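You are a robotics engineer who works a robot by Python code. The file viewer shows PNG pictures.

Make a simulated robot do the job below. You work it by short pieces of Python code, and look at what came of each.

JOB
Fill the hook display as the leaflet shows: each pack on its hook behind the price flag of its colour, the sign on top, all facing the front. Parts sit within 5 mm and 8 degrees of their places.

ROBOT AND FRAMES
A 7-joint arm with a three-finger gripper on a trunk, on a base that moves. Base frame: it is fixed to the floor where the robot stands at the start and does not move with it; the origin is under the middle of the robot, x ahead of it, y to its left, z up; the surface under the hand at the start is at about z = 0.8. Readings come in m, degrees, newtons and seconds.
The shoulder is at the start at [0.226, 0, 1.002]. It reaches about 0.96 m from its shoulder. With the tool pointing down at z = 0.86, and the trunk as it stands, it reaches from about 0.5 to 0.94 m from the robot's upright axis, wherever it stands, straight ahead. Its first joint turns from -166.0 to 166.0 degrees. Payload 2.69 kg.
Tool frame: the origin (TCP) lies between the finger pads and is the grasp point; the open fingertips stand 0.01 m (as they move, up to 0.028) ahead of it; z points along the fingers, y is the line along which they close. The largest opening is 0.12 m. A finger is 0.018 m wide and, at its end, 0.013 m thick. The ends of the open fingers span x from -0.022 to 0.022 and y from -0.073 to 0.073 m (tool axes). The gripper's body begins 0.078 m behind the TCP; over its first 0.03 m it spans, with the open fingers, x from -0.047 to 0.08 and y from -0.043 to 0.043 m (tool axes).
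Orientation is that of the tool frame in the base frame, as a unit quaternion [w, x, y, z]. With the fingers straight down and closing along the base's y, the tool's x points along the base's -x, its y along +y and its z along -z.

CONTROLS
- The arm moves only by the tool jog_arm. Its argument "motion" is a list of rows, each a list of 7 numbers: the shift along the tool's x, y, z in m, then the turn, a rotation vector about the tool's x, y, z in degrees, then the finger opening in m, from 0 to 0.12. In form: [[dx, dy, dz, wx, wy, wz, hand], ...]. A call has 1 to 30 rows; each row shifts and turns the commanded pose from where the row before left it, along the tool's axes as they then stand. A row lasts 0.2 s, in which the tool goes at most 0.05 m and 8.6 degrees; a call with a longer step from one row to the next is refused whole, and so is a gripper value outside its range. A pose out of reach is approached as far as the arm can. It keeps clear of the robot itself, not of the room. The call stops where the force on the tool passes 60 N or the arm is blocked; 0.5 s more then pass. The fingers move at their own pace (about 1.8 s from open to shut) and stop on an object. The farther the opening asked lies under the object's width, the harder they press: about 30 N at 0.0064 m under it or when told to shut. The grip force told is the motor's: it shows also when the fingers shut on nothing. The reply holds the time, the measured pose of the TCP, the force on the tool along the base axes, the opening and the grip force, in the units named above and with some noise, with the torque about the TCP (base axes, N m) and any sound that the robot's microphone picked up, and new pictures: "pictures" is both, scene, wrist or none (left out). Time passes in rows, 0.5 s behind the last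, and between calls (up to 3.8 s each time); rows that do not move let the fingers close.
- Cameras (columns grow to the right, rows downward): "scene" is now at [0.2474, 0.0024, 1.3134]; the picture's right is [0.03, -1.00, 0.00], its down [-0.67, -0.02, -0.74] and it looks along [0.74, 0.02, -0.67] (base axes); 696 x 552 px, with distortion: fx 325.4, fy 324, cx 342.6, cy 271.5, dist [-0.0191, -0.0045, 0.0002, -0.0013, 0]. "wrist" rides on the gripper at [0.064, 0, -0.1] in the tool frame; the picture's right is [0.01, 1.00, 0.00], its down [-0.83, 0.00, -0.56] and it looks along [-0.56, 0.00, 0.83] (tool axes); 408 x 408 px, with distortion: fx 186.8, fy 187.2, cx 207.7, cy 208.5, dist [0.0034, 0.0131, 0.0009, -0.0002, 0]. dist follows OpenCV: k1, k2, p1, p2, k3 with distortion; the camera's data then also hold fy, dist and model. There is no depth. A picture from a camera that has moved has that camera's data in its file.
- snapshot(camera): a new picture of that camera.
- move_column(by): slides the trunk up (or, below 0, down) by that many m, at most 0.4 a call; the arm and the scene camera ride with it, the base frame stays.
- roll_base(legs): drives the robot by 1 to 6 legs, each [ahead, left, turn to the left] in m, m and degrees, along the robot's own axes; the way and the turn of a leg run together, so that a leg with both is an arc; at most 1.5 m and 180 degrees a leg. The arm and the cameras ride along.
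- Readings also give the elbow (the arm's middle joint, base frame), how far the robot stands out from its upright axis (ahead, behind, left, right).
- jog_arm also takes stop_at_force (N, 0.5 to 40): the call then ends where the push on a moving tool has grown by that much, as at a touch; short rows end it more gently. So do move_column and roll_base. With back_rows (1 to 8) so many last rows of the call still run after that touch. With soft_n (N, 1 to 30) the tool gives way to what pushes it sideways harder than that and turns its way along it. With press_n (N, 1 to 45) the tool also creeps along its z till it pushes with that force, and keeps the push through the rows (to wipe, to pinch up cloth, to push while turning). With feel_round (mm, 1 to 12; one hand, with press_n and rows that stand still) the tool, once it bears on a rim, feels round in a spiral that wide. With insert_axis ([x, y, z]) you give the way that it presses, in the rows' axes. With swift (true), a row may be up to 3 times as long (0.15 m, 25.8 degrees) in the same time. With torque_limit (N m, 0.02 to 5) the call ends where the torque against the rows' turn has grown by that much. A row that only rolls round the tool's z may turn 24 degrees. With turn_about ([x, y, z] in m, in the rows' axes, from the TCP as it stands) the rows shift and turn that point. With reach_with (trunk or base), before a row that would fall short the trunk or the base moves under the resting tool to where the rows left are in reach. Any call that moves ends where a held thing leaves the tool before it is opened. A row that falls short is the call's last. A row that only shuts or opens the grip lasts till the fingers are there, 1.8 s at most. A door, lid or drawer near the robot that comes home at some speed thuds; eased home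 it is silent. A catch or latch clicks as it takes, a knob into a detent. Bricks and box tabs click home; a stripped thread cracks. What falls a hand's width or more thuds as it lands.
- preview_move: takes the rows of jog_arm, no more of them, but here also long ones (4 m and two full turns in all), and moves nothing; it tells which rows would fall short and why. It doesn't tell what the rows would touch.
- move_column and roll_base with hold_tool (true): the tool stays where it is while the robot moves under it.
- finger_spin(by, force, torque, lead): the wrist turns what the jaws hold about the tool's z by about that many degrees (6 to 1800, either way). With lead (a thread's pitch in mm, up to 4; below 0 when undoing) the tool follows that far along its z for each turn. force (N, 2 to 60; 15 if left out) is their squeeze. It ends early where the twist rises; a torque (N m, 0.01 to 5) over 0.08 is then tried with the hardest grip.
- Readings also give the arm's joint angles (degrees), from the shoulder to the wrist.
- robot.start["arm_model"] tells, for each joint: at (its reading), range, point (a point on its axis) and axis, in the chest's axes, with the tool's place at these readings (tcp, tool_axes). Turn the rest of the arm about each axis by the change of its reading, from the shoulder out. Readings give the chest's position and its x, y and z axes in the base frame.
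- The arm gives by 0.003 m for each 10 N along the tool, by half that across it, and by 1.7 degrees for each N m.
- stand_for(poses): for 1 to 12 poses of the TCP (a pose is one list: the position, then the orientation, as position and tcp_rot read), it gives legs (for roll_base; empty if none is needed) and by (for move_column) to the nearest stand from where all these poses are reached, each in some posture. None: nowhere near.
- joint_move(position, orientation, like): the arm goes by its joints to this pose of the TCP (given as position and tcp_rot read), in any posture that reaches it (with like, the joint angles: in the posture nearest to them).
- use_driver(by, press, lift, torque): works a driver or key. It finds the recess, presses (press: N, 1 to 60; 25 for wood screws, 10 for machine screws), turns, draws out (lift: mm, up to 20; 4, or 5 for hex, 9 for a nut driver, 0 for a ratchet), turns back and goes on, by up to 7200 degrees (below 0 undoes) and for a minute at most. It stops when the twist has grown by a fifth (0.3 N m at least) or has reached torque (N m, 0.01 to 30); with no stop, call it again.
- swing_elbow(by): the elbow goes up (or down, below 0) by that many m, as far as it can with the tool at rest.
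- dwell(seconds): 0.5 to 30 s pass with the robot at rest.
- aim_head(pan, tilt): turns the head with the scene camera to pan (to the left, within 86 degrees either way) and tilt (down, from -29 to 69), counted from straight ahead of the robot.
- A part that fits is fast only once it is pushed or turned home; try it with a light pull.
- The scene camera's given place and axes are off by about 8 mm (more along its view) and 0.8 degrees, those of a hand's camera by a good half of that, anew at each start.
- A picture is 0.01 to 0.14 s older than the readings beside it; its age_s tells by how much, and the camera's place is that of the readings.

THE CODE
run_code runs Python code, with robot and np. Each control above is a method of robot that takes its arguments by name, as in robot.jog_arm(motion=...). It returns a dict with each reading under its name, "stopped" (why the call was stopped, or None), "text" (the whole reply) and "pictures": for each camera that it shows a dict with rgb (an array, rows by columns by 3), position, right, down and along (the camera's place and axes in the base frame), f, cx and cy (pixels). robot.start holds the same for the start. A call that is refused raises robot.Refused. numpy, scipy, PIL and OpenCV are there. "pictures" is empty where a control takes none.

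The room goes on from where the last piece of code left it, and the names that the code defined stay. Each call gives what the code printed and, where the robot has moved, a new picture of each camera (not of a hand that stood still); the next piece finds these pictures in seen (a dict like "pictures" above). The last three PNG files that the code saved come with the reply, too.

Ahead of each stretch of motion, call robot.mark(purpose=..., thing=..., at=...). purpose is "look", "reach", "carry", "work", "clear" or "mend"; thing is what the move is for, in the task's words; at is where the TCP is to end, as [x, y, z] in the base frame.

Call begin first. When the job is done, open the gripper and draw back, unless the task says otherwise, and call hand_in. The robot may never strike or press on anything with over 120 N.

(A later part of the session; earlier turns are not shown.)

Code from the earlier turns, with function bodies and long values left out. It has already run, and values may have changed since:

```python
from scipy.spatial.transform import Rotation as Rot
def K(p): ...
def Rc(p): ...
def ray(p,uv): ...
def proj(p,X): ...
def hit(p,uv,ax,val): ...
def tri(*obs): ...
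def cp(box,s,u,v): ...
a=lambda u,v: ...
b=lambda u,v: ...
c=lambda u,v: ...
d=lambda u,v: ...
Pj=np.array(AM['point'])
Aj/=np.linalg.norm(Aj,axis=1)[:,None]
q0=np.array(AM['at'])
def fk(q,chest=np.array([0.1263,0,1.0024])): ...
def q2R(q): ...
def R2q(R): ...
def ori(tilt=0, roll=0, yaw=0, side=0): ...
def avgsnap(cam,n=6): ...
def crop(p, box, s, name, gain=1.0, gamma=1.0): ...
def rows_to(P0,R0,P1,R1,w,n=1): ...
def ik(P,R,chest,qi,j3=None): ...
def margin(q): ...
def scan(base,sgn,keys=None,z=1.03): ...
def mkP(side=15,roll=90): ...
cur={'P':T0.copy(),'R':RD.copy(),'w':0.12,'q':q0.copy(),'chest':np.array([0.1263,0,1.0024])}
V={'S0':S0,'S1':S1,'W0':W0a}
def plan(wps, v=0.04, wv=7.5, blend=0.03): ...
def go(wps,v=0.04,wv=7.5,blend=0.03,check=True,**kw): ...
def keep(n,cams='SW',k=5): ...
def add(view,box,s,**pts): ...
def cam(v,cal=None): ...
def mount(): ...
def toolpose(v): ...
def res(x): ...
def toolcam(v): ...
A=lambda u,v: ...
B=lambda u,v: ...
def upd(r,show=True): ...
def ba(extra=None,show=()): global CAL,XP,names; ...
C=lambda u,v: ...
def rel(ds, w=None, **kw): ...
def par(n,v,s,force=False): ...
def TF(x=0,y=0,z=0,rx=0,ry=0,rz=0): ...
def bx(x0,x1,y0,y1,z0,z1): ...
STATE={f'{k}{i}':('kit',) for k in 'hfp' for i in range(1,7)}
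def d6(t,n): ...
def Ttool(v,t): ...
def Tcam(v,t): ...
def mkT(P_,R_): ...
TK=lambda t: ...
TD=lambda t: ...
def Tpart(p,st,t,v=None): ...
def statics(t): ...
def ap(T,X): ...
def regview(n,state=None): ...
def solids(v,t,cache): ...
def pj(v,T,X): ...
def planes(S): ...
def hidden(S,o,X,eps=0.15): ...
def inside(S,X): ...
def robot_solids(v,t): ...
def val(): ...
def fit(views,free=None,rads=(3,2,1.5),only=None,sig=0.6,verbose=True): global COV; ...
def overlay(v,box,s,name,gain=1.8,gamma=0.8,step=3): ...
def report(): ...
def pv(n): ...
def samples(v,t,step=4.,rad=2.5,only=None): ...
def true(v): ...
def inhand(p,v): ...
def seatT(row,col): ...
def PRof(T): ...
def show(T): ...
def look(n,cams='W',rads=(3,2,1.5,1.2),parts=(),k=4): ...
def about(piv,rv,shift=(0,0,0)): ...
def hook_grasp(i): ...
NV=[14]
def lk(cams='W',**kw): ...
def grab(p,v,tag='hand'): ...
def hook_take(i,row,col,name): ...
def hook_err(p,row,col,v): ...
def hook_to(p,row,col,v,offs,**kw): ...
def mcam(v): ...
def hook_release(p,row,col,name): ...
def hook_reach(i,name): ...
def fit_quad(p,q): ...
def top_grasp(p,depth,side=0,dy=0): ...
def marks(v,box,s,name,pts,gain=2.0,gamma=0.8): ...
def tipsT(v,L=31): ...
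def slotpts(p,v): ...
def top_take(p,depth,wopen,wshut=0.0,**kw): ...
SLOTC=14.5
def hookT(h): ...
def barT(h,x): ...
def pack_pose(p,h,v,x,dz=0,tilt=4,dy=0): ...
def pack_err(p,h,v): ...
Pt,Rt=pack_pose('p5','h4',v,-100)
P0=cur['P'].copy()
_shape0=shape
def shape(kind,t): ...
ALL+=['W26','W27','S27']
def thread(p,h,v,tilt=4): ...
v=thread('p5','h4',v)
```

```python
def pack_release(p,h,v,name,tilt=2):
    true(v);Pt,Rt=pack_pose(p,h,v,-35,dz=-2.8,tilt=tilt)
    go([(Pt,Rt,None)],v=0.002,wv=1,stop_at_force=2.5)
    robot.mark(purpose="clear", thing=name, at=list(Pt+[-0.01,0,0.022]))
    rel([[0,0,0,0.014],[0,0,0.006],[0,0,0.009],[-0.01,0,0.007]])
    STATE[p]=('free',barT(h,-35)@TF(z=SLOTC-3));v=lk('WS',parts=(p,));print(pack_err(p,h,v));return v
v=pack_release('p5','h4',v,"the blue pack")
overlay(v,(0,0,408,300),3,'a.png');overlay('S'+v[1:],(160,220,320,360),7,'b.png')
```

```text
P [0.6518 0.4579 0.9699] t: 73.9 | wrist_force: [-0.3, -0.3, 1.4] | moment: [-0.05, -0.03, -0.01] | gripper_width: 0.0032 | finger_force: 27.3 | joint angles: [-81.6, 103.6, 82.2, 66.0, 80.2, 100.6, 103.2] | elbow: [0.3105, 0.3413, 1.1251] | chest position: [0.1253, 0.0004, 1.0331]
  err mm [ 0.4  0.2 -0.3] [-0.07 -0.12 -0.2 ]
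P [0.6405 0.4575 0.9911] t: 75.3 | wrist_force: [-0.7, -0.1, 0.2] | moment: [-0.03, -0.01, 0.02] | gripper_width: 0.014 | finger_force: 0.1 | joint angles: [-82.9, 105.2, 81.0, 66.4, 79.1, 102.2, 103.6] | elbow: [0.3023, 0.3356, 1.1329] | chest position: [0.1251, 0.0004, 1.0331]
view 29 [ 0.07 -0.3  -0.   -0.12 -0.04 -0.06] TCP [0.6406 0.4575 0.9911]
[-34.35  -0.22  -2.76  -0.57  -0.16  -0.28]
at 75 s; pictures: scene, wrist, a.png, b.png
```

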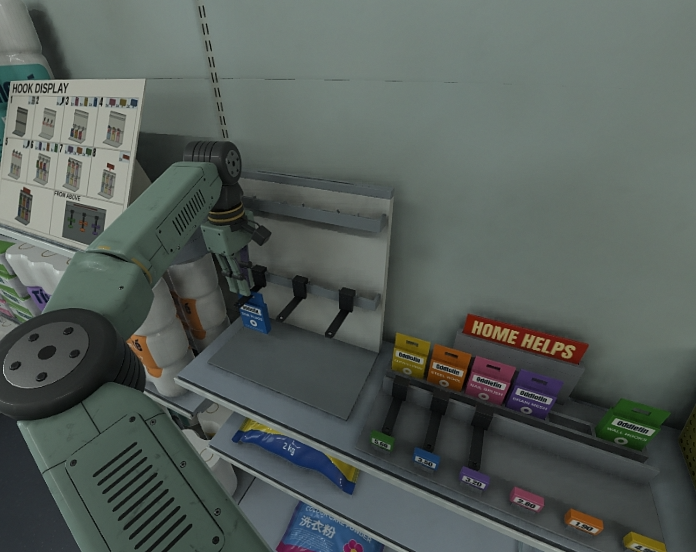

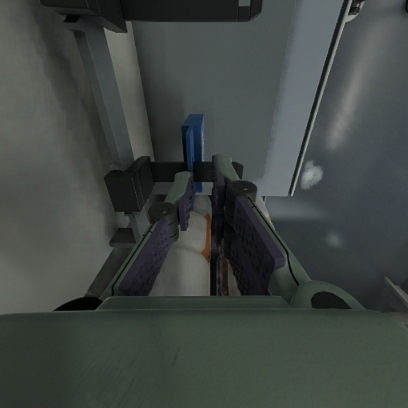

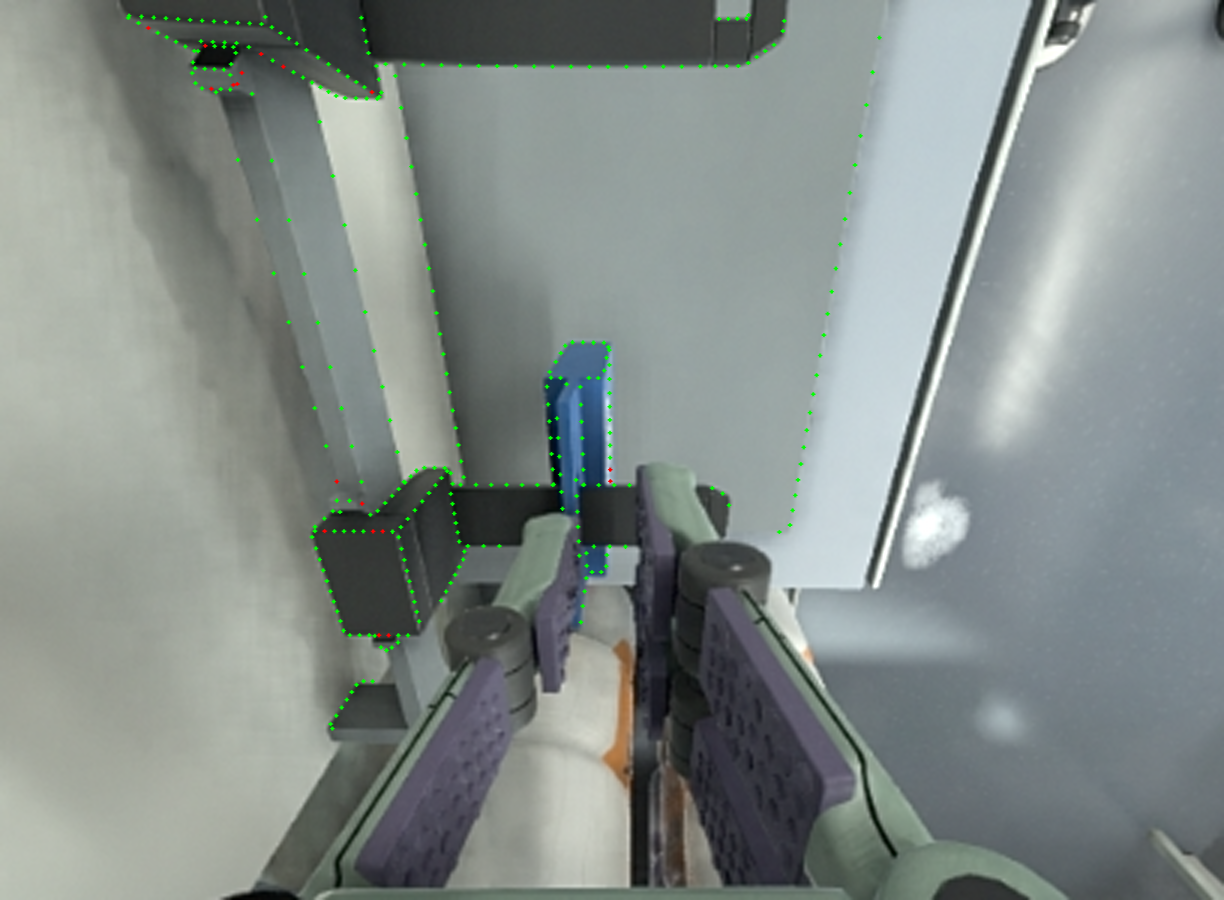

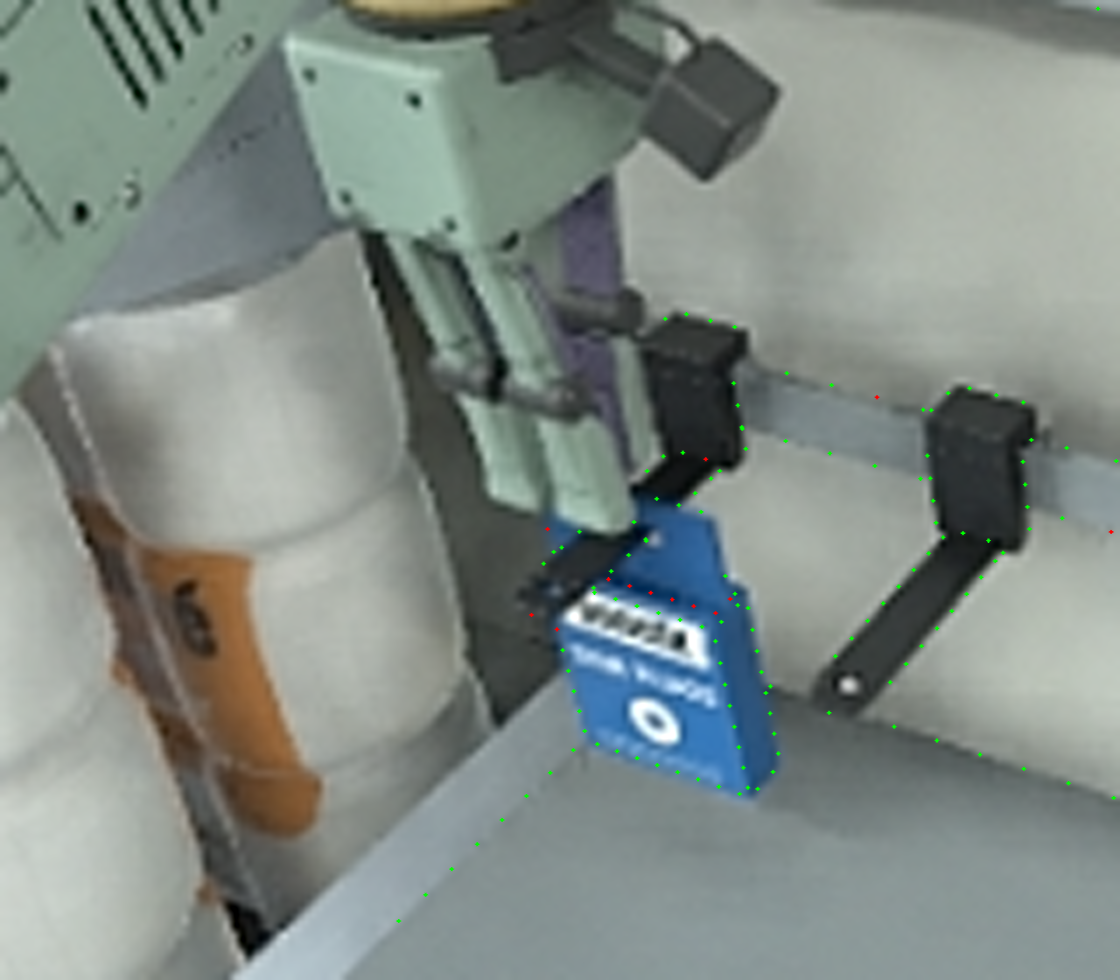

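```python
def fk2(q,chest):
    R=np.eye(3);t=np.zeros(3);pts=[];ax=[]
    for i in range(7):
        pts.append(R@Pj[i]+t+chest);ax.append(R@Aj[i])
        Ri=Rot.from_rotvec(Aj[i]*np.radians(q[i]-q0[i])).as_matrix();t=t+R@(Pj[i]-Ri@Pj[i]);R=R@Ri
    return np.array(pts)*1000,np.array(ax)
def cyl(c,a,r,h0,h1,n=28,m=2):
    x=np.cross(a,[.3,.2,.9]);x/=np.linalg.norm(x);y=np.cross(a,x);th=np.linspace(0,2*np.pi,n,endpoint=False)
    return np.concatenate([c+a*h+r*(np.cos(th)[:,None]*x+np.sin(th)[:,None]*y) for h in np.linspace(h0,h1,m)])
def armpts(q,chest,m=2):
    p,a=fk2(q,chest);n5=np.cross(a[4],a[5])
    fa=np.array([p[5]-a[4]*s+a[5]*i*(36+s*.03)+n5*j*(30+s*.04) for s in np.linspace(40,250,4*m) for i in(-1,1) for j in (-1,1)])
    return {'wrist':cyl(p[5],a[5],38,-42,42,m=m),'elbow':cyl(p[3],a[3],46,-55,55,m=m),'fore':fa,'fore2':cyl(p[5],-a[4],48,250,340,m=m)}
ims=[]
for v_ in ('S3','S7','S2'):
    marks(v_,(0,60,696,420),2,v_+'.png',np.concatenate(list(armpts(V[v_]['q'],V[v_]['chest']).values())))
```

```text
at 75 s; pictures: S3.png, S7.png, S2.png
```

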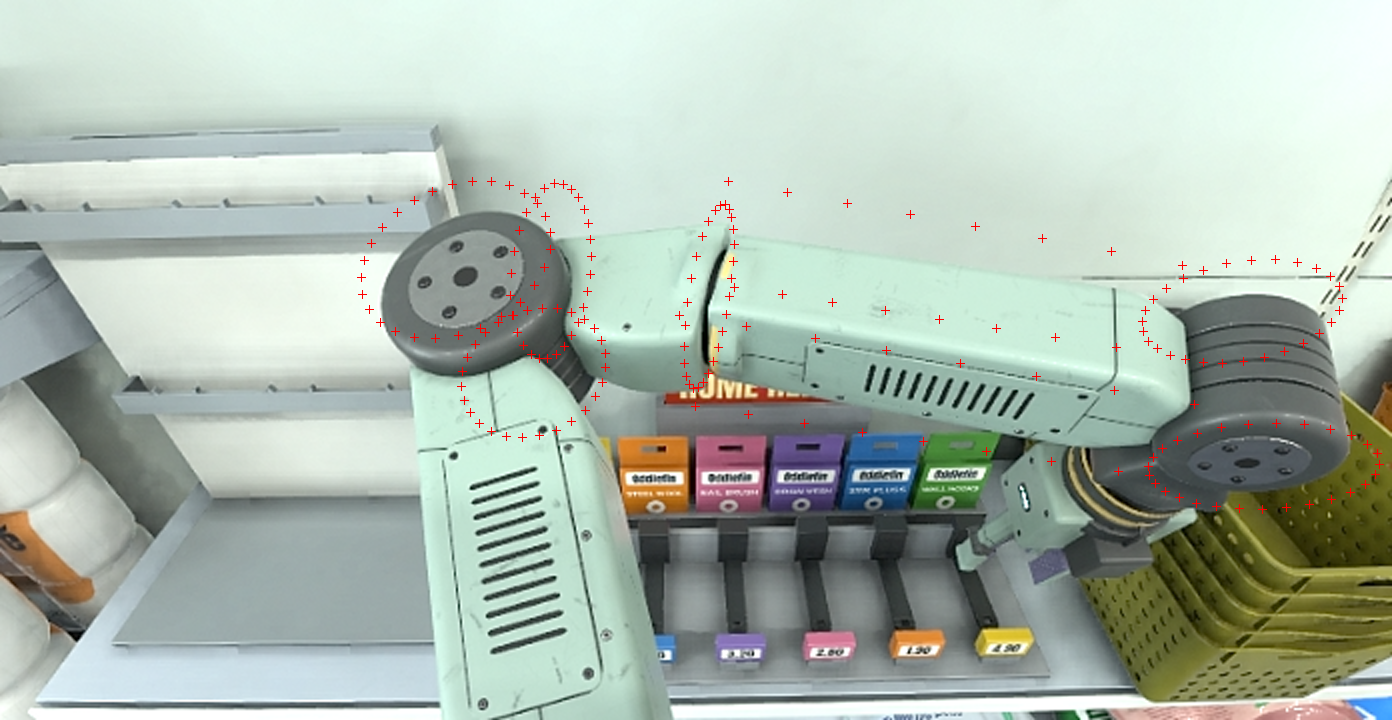

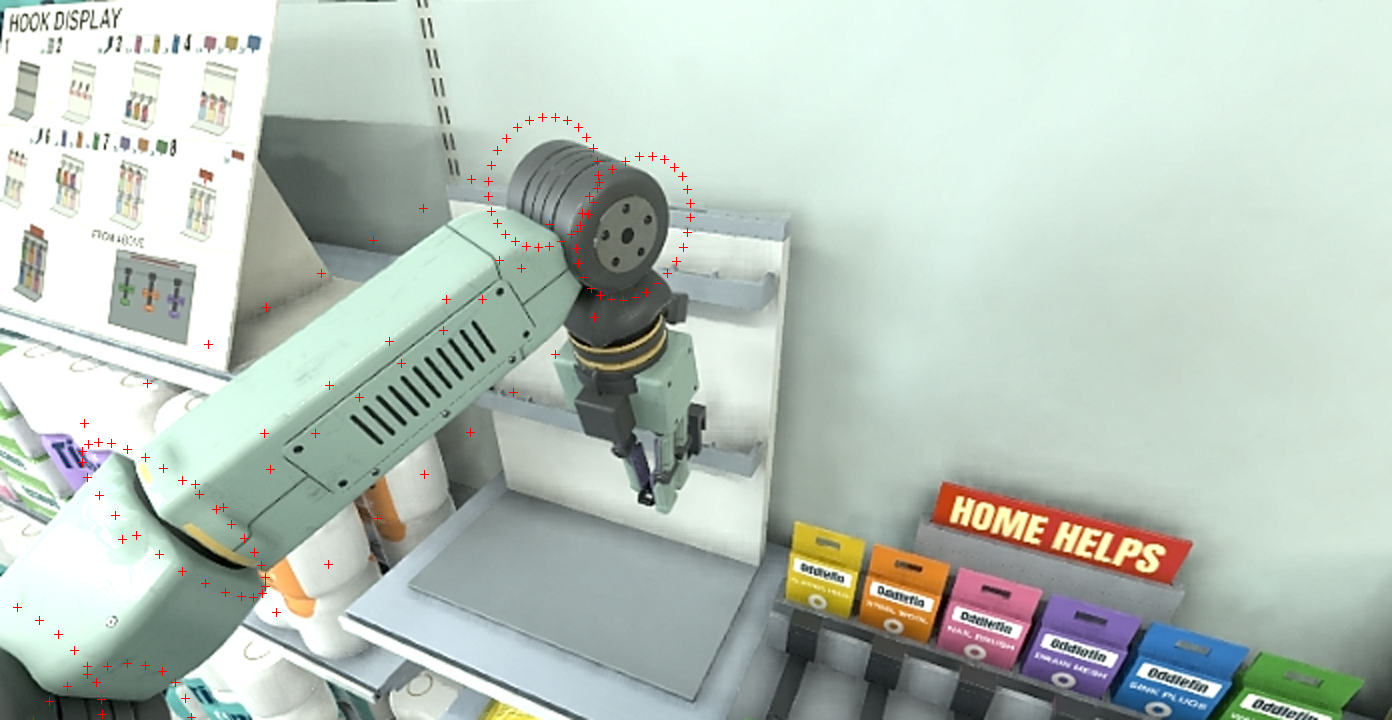

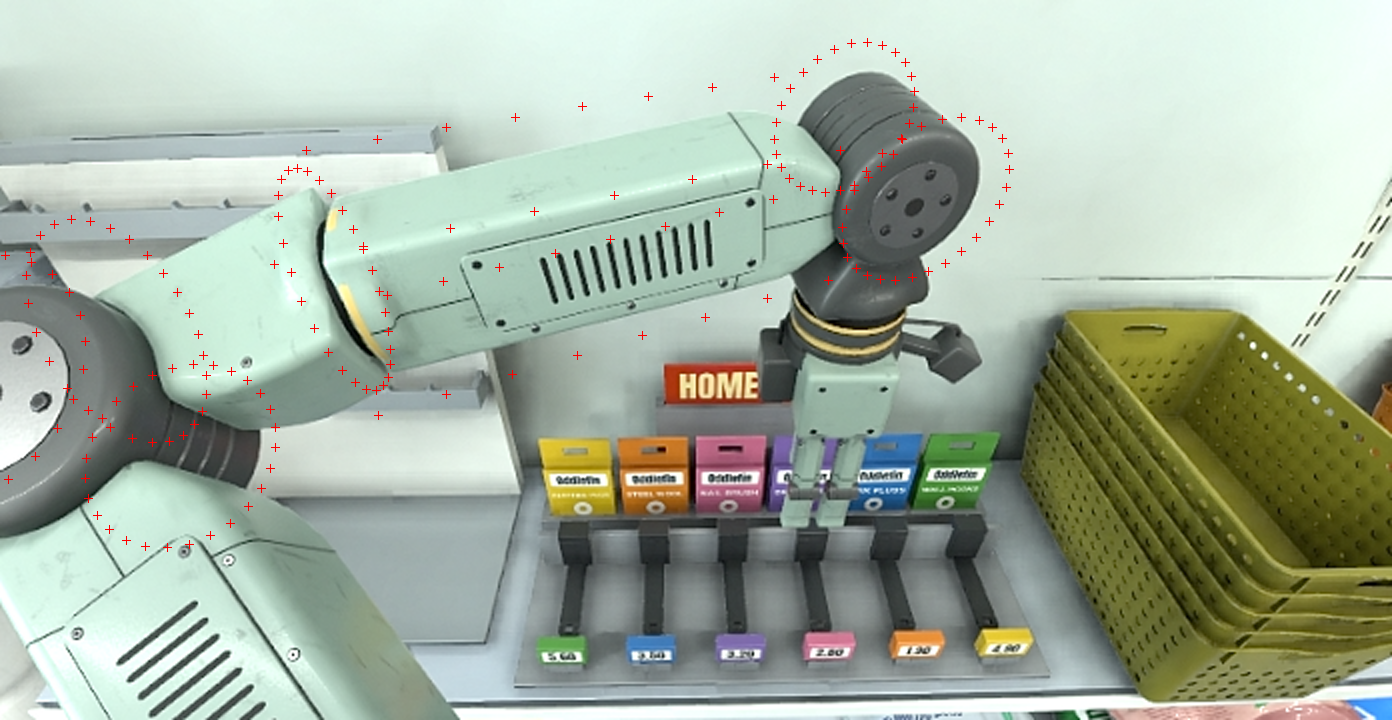

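```python
def pack_fetch(p,h,name,where,tilt=4):
    Pg,Rg=top_grasp(p,8.5);P0=cur['P'].copy()
    robot.mark(purpose="reach", thing=name, at=list(Pg))
    go([([0.625,0.15,P0[2]],Rg,0.018),(Pg+[-0.005,0,0.05],Rg,0.018),(Pg+[0,0,0.022],Rg,0.018)],v=0.035,blend=0.025)
    lk();v=top_take(p,8.5,0.014)
    Pt,Rt=pack_pose(p,h,v,-100,tilt=tilt);P0=cur['P'].copy()
    robot.mark(purpose="carry", thing=name+", onto "+where, at=list(pack_pose(p,h,v,-35,tilt=tilt)[0]))
    rows=plan([(P0+[0,0,0.075],None,None),([0.60,P0[1],1.018],Rt,None),([0.57,0.19,1.012],Rt,None),([0.568,Pt[1],Pt[2]+0.004],Rt,None),(Pt,Rt,None)],v=0.03,blend=0.025)
    rows=[[x*f for x in rows[0][:6]]+[rows[0][6]] for f in (.35,.65)]+rows[1:]
    assert 'every row' in robot.preview_move(motion=rows)['text']
    upd(robot.jog_arm(motion=rows))
    v=lk('WS');print(pack_err(p,h,v),pv(p+'hand'));return v
v=pack_fetch('p1','h5',"the yellow pack","the lower middle hook")
overlay(v,(0,0,408,300),3,'a.png')
```

```text
P [0.6957 0.1117 0.9589] t: 78.4 | wrist_force: [0.9, -0.8, -0.3] | moment: [0.01, 0.0, 0.0] | gripper_width: 0.0179 | finger_force: 0.1 | joint angles: [-67.3, 108.9, 81.1, 101.8, 69.8, 94.4, 52.8] | elbow: [0.3873, 0.2973, 1.1541] | chest position: [0.1253, 0.0004, 1.0331]
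  err mm [-0.7  0.9  2.3] [-0.05 -0.16 -0.14]
view 30 [-0.39 -1.34  0.47 -0.05  0.03 -0.05] TCP [0.697  0.1121 0.9585]
P [0.6968 0.1107 0.9335] t: 80.1 | wrist_force: [-0.6, 0.6, 0.2] | mean force: [-0.02, -0.11, 0.23] | moment: [0.02, -0.01, -0.02] | gripper_width: 0.0033 | finger_force: 27.2 | joint angles: [-67.4, 107.9, 83.6, 103.6, 71.2, 91.7, 52.1] | elbow: [0.3881, 0.3016, 1.146] | chest position: [0.1266, -0.0006, 1.033]
view 31 [ 0.36 -0.15 -0.02 -0.06  0.09 -0.07] TCP [0.6968 0.1102 0.9336]
in tool [-0.6313  1.4352 20.9258]
P [0.5844 0.3532 0.9737] t: 83.9 | wrist_force: [0.2, -0.7, -0.6] | moment: [0.04, 0.0, -0.01] | gripper_width: 0.0033 | finger_force: 27.5 | joint angles: [-97.4, 104.3, 75.9, 98.9, 73.9, 97.4, 84.8] | elbow: [0.215, 0.3511, 1.1252] | chest position: [0.1267, -0.0006, 1.0325]
view 32 [ 0.36 -0.05  0.31 -0.13  0.15  0.04] TCP [0.5842 0.3526 0.9733]
[-101.65   -1.91    2.24   -0.18   -2.88    0.09] [ 0.7   0.02  0.18 -0.06 -0.54  0.05]
at 84 s; pictures: scene, wrist, a.png
```

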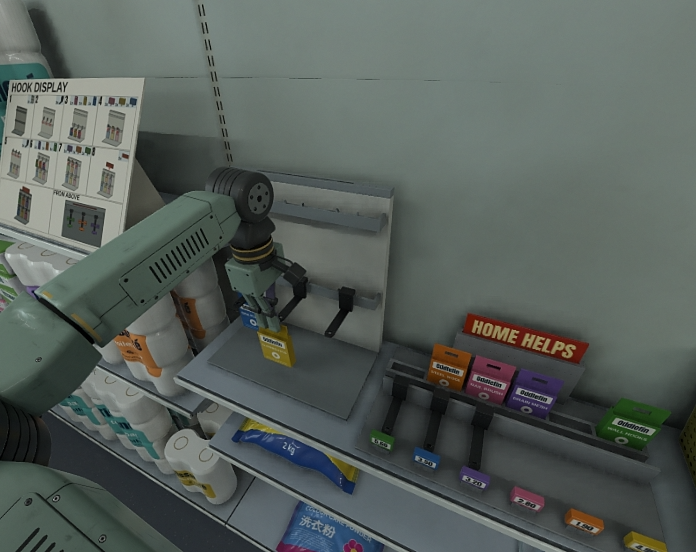

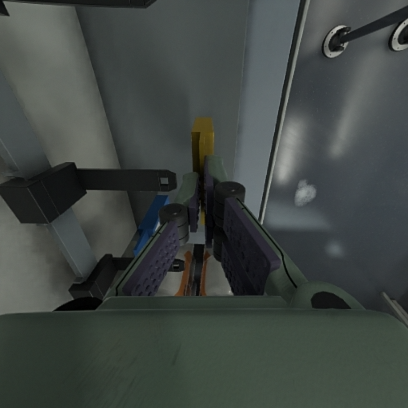

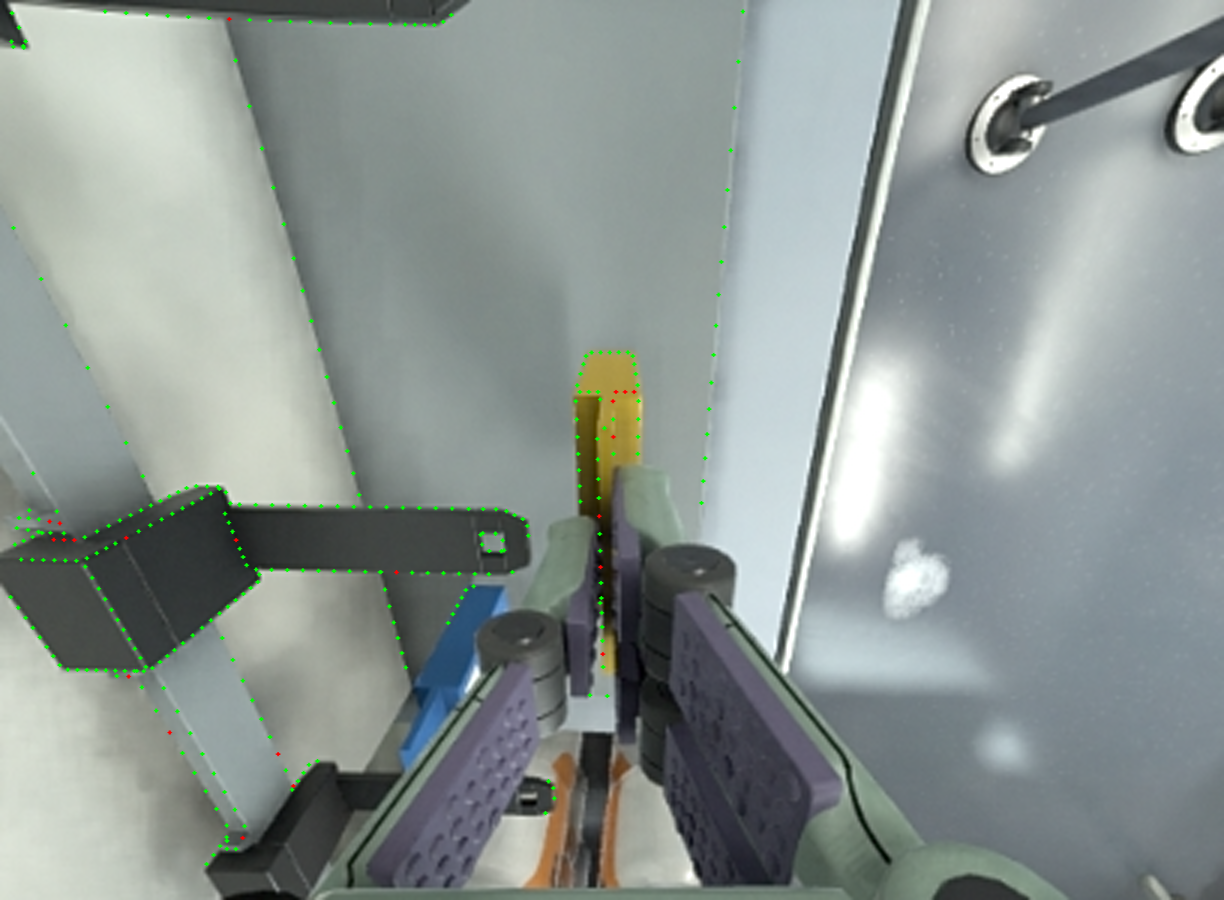

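```python
v=thread('p1','h5',v)
e=pack_err('p1','h5',v)
if not cur['r']['stopped'] and abs(e[0]+35)<3:
    v=pack_release('p1','h5',v,"the yellow pack")
overlay(v,(0,0,408,300),3,'a.png')
```

```text
P [0.6507 0.3566 0.972 ] t: 87.4 | wrist_force: [1.4, -0.7, -0.3] | moment: [-0.01, -0.01, 0.0] | gripper_width: 0.0033 | finger_force: 26.7 | joint angles: [-86.5, 104.7, 79.3, 87.3, 75.9, 97.1, 86.0] | elbow: [0.2812, 0.3431, 1.1284] | chest position: [0.1266, -0.0006, 1.0325]
  err mm [-0.2  1.5 -0.4] [ 0.1  -0.21 -0.07]
view 33 [ 0.2  -0.93  0.26 -0.09  0.1  -0.08] TCP [0.6515 0.3562 0.9718]
[-34.29   1.74  -0.32  -0.63  -3.02  -0.05]
P [0.6525 0.3553 0.9703] t: 88.4 | wrist_force: [0.5, 0.5, -0.6] | moment: [0.04, 0.01, -0.03] | gripper_width: 0.0033 | finger_force: 26.9 | joint angles: [-85.4, 105.1, 80.1, 86.5, 75.8, 98.2, 85.8] | elbow: [0.2912, 0.342, 1.1307] | chest position: [0.1266, -0.0006, 1.0325]
  err mm [0.5 1.1 0.9] [ 0.21 -0.7   0.04]
P [0.6428 0.3543 0.993 ] t: 89.8 | wrist_force: [-0.9, -0.6, 0.7] | moment: [0.03, -0.02, -0.02] | gripper_width: 0.0139 | finger_force: 0.1 | joint angles: [-86.3, 106.7, 78.4, 86.1, 74.1, 100.2, 86.3] | elbow: [0.2836, 0.3416, 1.1424] | chest position: [0.1263, -0.0006, 1.0325]
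view 34 [ 0.04 -0.04  0.5  -0.18  0.05 -0.01] TCP [0.6425 0.3542 0.9924]
[-34.26   0.04  -3.04  -0.48   0.23   0.36]
at 90 s; pictures: scene, wrist, a.png
```

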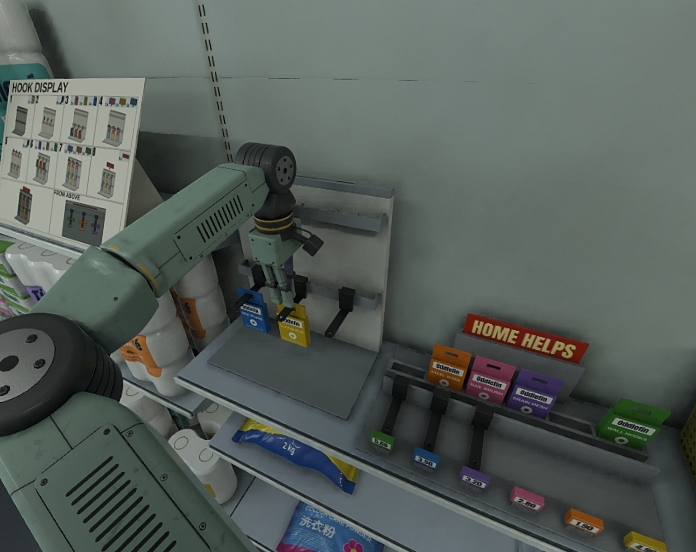

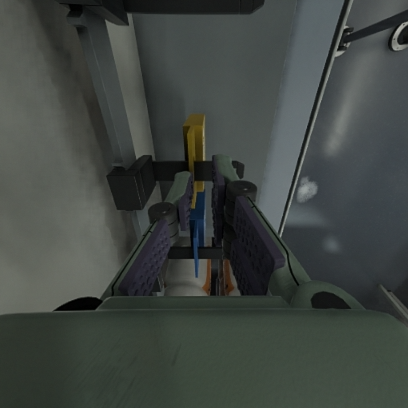

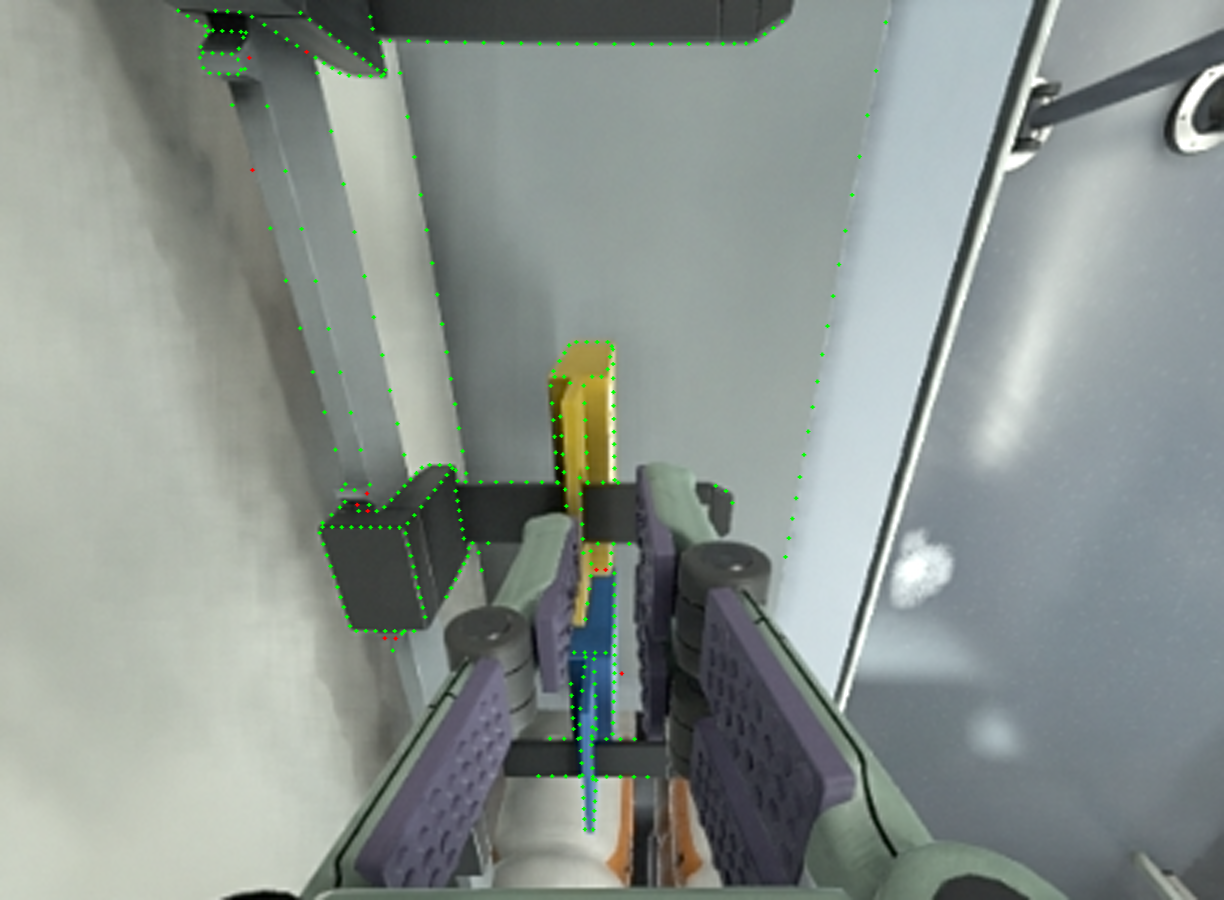

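```python
ALL+=['W32','W34','W30']
CMD={'T':mkT(cur['P'],cur['R']),'log':[]}
def jog(rows,**kw):
    r=robot.jog_arm(motion=rows,**kw)
    for x in rows: CMD['T']=CMD['T']@TF(*(np.array(x[:3])*1000),*x[3:6])
    cur['w']=rows[-1][6];upd(r)
    if r['stopped']: CMD['T']=None
    if CMD['T'] is None: CMD['T']=mkT(cur['P'],cur['R']);CMD['reset']=True
    return r
def go(wps,v=0.04,wv=7.5,blend=0.03,soft_start=False,tail=(),**kw):
    rows=plan(wps,v,wv,blend)
    if soft_start: rows=[[x*f for x in rows[0][:6]]+[rows[0][6]] for f in (.35,.65)]+rows[1:]
    rows+=list(tail);assert len(rows)<=30,len(rows)
    pv_=robot.preview_move(motion=rows)['text']
    if 'every row is in reach' not in pv_: raise RuntimeError(pv_)
    return jog(rows,**kw)
def rel(ds,w=None,**kw):
    rows=[]
    for d_ in ds:
        if len(d_)>3: w=d_[3]
        rows.append([float(x) for x in cur['R'].T@np.array(d_[:3],float)]+[0,0,0,cur['w'] if w is None else w])
    return jog(rows,**kw)
def lk(cams='W',**kw):
    NV[0]+=1;look(NV[0],cams,**kw);T=mkT(cur['P'],cur['R'])
    if CMD.pop('reset',None): CMD['T']=T
    print('   true-cmd',np.round(T[:3,3]-CMD['T'][:3,3],1),np.round(np.degrees(Rot.from_matrix(T[:3,:3]@CMD['T'][:3,:3].T).as_rotvec()),2));return f'W{NV[0]}'
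def top_take(p,depth,wopen,wshut=0.0,**kw):
    Pg,Rg=top_grasp(p,depth,**kw)
    go([(Pg,Rg,wopen)],v=0.012,tail=[[0,0,0,0,0,0,wshut]]*2)
    v=lk();grab(p,v);print('in tool',STATE[p][1][:3,3]);return v
def pack_fetch(p,h,name,where,tilt=4):
    Pg,Rg=top_grasp(p,8.0);P0=cur['P'].copy()
    robot.mark(purpose="reach", thing=name, at=list(Pg))
    go([([0.625,0.15,P0[2]],Rg,0.018),(Pg+[-0.005,0,0.05],Rg,0.018),(Pg+[0,0,0.022],Rg,0.018)],v=0.035,blend=0.025)
    lk();v=top_take(p,8.0,0.014)
    Pt,Rt=pack_pose(p,h,v,-100,tilt=tilt);P0=cur['P'].copy()
    robot.mark(purpose="carry", thing=name+", onto "+where, at=list(pack_pose(p,h,v,-35,tilt=tilt)[0]))
    go([(P0+[0,0,0.075],None,None),([0.60,P0[1],1.018],Rt,None),([0.57,0.19,1.012],Rt,None),([0.568,Pt[1],Pt[2]+0.004],Rt,None),(Pt,Rt,None)],v=0.03,blend=0.025,soft_start=True)
    v=lk('WS');print(pack_err(p,h,v),pv(p+'hand'));return v
v=pack_fetch('p3','h6',"the pink pack","the lower right hook")
overlay(v,(0,0,408,300),3,'a.png')
```

```text
P [ 0.6994 -0.0368  0.9569] t: 93.0 | wrist_force: [0.5, 0.0, -0.7] | moment: [0.03, 0.02, 0.01] | gripper_width: 0.0179 | finger_force: 0.1 | joint angles: [-50.7, 111.4, 82.5, 103.9, 67.8, 92.0, 34.4] | elbow: [0.4616, 0.2356, 1.1676] | chest position: [0.1266, -0.0006, 1.0331]
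view 35 [ 1.11  0.76  0.43 -0.01  0.13 -0.04] TCP [ 0.6986 -0.0382  0.9565]
   true-cmd [ 0.9 -0.5 -0.7] [ 0.31 -0.19  0.05]
P [ 0.6975 -0.0395  0.9338] t: 94.9 | wrist_force: [-0.3, 0.4, 0.4] | mean force: [0.52, -0.16, -0.29] | moment: [0.0, 0.01, 0.01] | gripper_width: 0.0032 | finger_force: 26.7 | joint angles: [-51.0, 109.6, 84.1, 105.3, 69.3, 90.1, 34.0] | elbow: [0.4654, 0.2417, 1.1551] | chest position: [0.1266, -0.0006, 1.0331]
view 36 [-0.99 -1.12 -0.49  0.   -0.08  0.05] TCP [ 0.6986 -0.0384  0.9343]
   true-cmd [ 1.9 -1.2 -1.6] [ 0.02 -0.09  0.12]
in tool [-0.8742  1.7616 21.6089]
P [0.5887 0.2486 0.9744] t: 99.1 | wrist_force: [0.6, -0.5, -0.6] | moment: [0.01, -0.01, -0.02] | gripper_width: 0.0032 | finger_force: 27.3 | joint angles: [-93.6, 101.6, 70.4, 112.2, 73.0, 99.5, 67.0] | elbow: [0.235, 0.3522, 1.1167] | chest position: [0.1267, -0.0006, 1.0329]
view 37 [ 0.96  0.3   0.9  -0.14  0.02 -0.06] TCP [0.5882 0.2476 0.9734]
   true-cmd [ 1.8 -1.6 -0.4] [0.22 0.19 0.03]
[-98.58   0.68   1.98  -0.3   -3.05   0.05] [ 0.98  0.8   0.7  -0.33 -0.41  0.15]
at 99 s; pictures: scene, wrist, a.png
```

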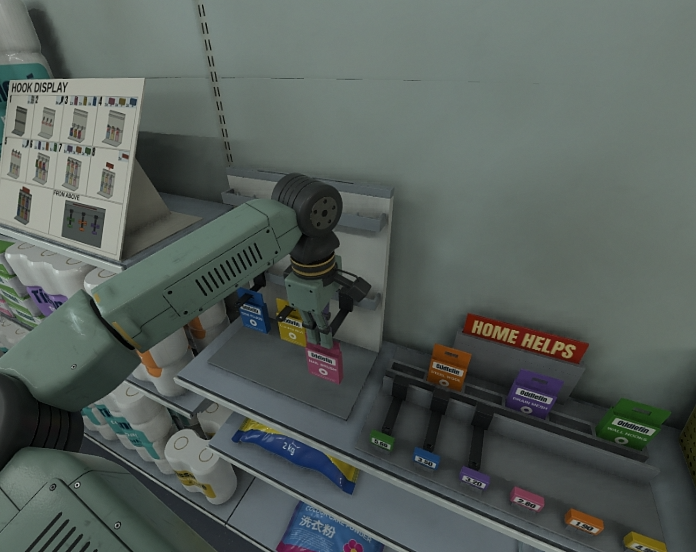

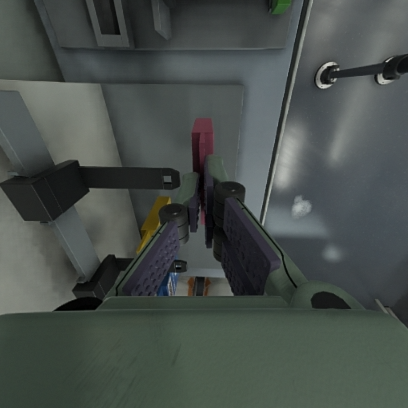

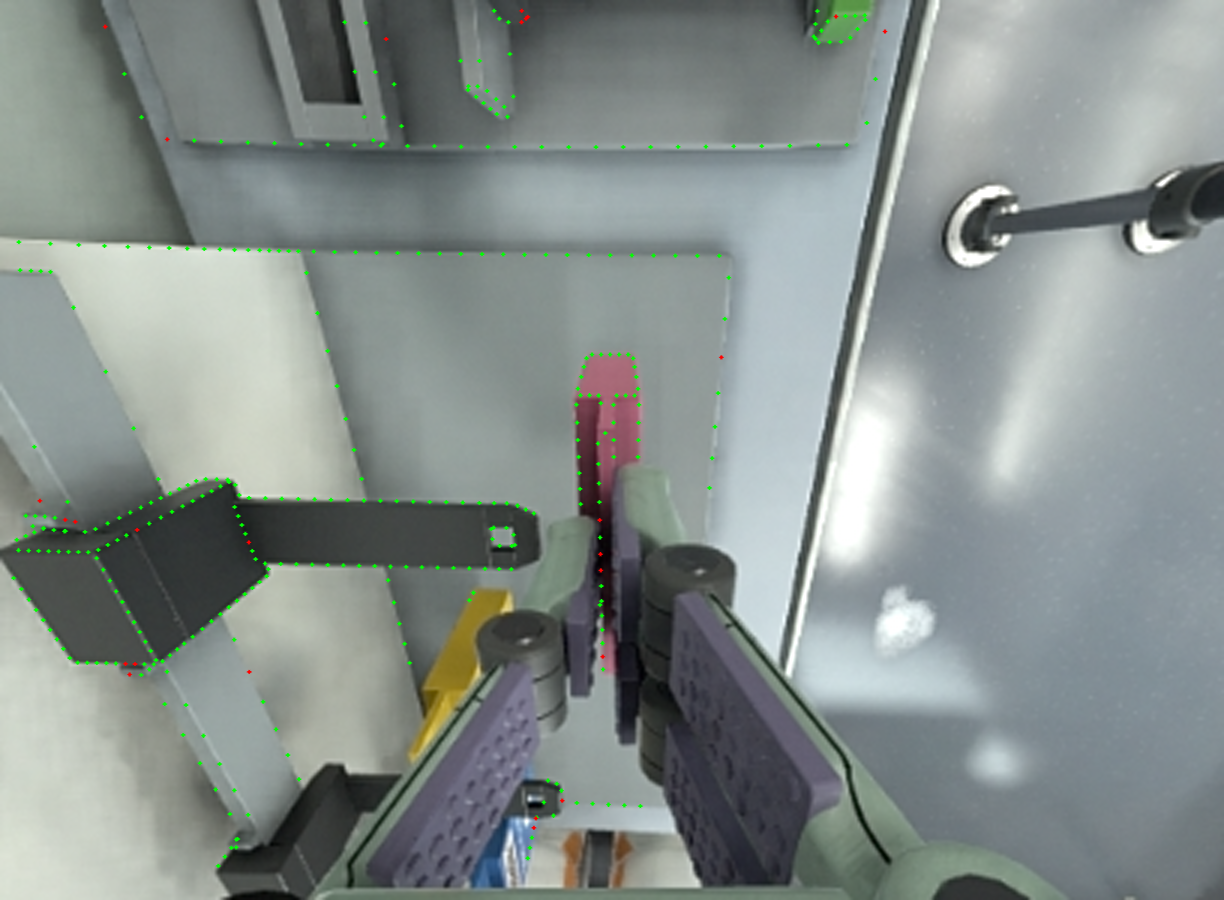

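```python
v=thread('p3','h6',v)
e=pack_err('p3','h6',v)
if not cur['r']['stopped'] and abs(e[0]+35)<3:
    v=pack_release('p3','h6',v,"the pink pack")
overlay(v,(0,0,408,300),3,'a.png')
```

```text
P [0.6504 0.2495 0.9735] t: 102.2 | wrist_force: [-0.9, 0.2, -1.0] | moment: [0.02, 0.02, 0.0] | gripper_width: 0.0032 | finger_force: 27.1 | joint angles: [-84.2, 102.7, 74.0, 101.8, 75.4, 98.8, 68.5] | elbow: [0.2946, 0.3451, 1.1212] | chest position: [0.1266, -0.0006, 1.0329]
view 38 [ 0.95 -0.22  0.13 -0.16 -0.04 -0.03] TCP [0.6504 0.2486 0.9734]
   true-cmd [ 0.3 -0.4  0.1] [ 0.03 -0.05  0.06]
[-36.29   0.47   0.35  -0.01  -3.04   0.17]
P [0.6538 0.2486 0.9709] t: 103.4 | wrist_force: [0.1, 0.3, -0.6] | moment: [0.0, -0.01, 0.03] | gripper_width: 0.0032 | finger_force: 27.3 | joint angles: [-82.4, 103.1, 75.2, 99.7, 74.9, 100.2, 68.9] | elbow: [0.3037, 0.3418, 1.1238] | chest position: [0.1266, -0.0006, 1.0329]
P [0.6435 0.2501 0.9927] t: 104.9 | wrist_force: [0.2, 0.1, 0.3] | moment: [0.0, -0.03, -0.01] | gripper_width: 0.0139 | finger_force: 0.1 | joint angles: [-83.5, 104.7, 72.9, 99.9, 72.9, 101.9, 68.9] | elbow: [0.2972, 0.3405, 1.1344] | chest position: [0.1265, -0.0006, 1.0329]
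view 39 [ 1.59 -0.35 -0.44 -0.06  0.03 -0.16] TCP [0.6437 0.2485 0.9932]
   true-cmd [ 1.  -0.3  1. ] [ 0.31 -0.06  0.25]
[-34.1    1.83  -2.77  -0.71  -0.04   0.21]
at 105 s; pictures: scene, wrist, a.png
```

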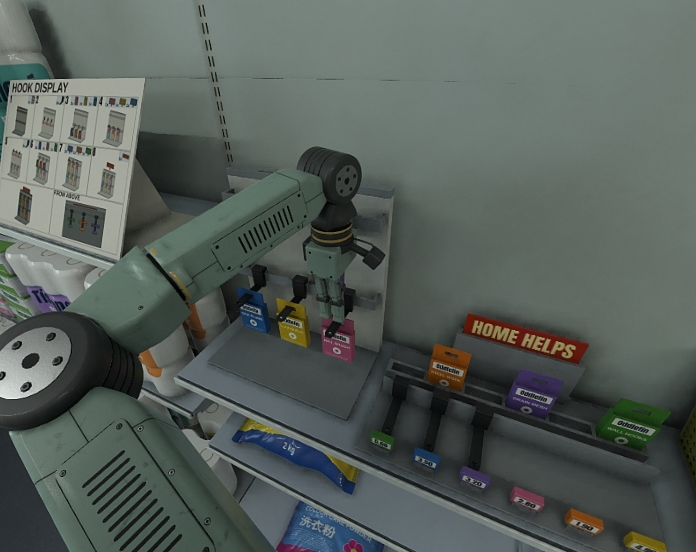

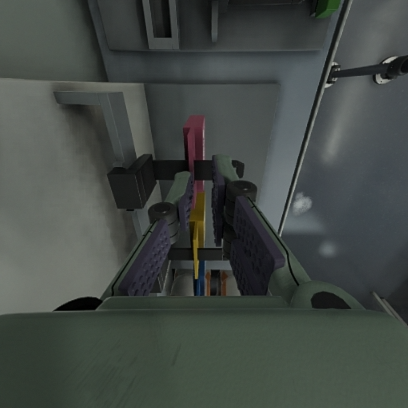

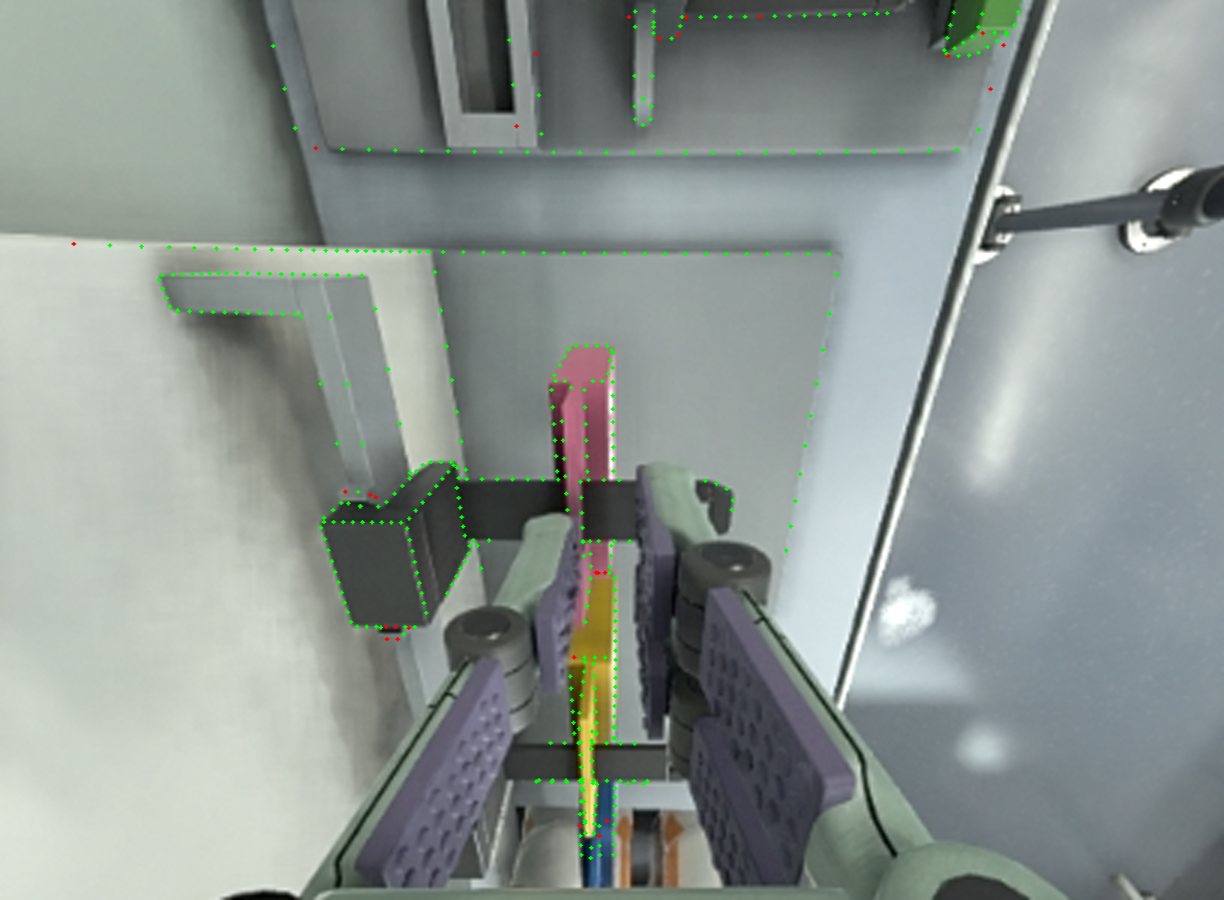

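```python
ALL+=['W37','W39','S39'];fit(ALL,rads=(1.5,1.2),verbose=False);true(v)
print([pv(h+'seat') for h in('h4','h5','h6')])
def flag_take(p,name,via,**kw):
    Pg,Rg=top_grasp(p,15,**kw);P0=cur['P'].copy()
    robot.mark(purpose="reach", thing=name, at=list(Pg))
    go([(q_,Rg,0.026) for q_ in via]+[(Pg+[0.002,0.005,0.075],Rg,0.026),(Pg+[0,0,0.028],Rg,0.026)],v=0.035,blend=0.025)
    v=lk();ALL.append(v);return top_take(p,15,0.022,0.004,**kw)
v=flag_take('f2',"the blue price flag",[[0.58,0.16,0.99]])
robot.mark(purpose="carry", thing="the blue price flag, into the lower left hook's tip", at=[0.617,0.459,0.977])
go([(cur['P']+[0,0,0.035],None,None)],v=0.014)
v=lk('WS');print(pv('f2hand'))
overlay(v,(104,0,304,300),4,'a.png');overlay('S'+v[1:],(385,400,485,490),10,'b.png')
```

```text
[array([-0.14, -0.97, -0.03,  0.17, -1.13, -0.09]), array([-0.37,  0.57,  0.05,  0.22, -1.29,  0.01]), array([-0.27, -0.98, -0.01,  0.2 , -1.15,  0.04])]
P [0.5281 0.0349 0.8811] t: 107.3 | wrist_force: [0.0, 0.3, -0.2] | moment: [-0.02, 0.01, 0.04] | gripper_width: 0.026 | finger_force: 0.2 | joint angles: [-79.1, 105.4, 78.7, 139.4, 71.5, 85.7, 28.4] | elbow: [0.3274, 0.334, 1.1328] | chest position: [0.1266, -0.0006, 1.0328]
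view 40 [ 0.4  -1.34 -0.21 -0.12  0.07  0.01] TCP [0.5292 0.0344 0.8813]
   true-cmd [ 1.2 -0.9  0.1] [0.26 0.07 0.25]
P [0.5298 0.0361 0.8537] t: 109.5 | wrist_force: [-1.1, -0.4, -0.9] | mean force: [-0.01, -0.38, -0.62] | moment: [-0.02, -0.02, 0.0] | gripper_width: 0.0118 | finger_force: 21.9 | joint angles: [-78.9, 103.7, 83.4, 140.3, 76.1, 83.5, 28.0] | elbow: [0.3293, 0.3338, 1.1199] | chest position: [0.1266, -0.0006, 1.0327]
view 41 [-0.39 -0.12 -0.39 -0.08  0.02  0.13] TCP [0.5298 0.0365 0.8541]
   true-cmd [1.  0.4 1.1] [-0.03  0.02  0.18]
in tool [ 1.0263  0.82   16.5414]
P [0.5304 0.0377 0.8877] t: 110.6 | wrist_force: [0.5, -0.4, -0.1] | moment: [0.02, 0.0, 0.02] | gripper_width: 0.0118 | finger_force: 22.1 | joint angles: [-79.6, 105.5, 77.5, 138.7, 70.4, 86.2, 29.3] | elbow: [0.3197, 0.3302, 1.1311] | chest position: [0.1266, -0.0006, 1.0328]
view 42 [ 0.32 -0.61 -1.2  -0.07  0.21  0.01] TCP [0.5309 0.037  0.8889]
   true-cmd [2.2 0.9 1. ] [-0.19  0.08  0.21]
[ 0.69  0.28  0.13 -0.31  0.17 -0.15]
at 111 s; pictures: scene, wrist, a.png, b.png
```

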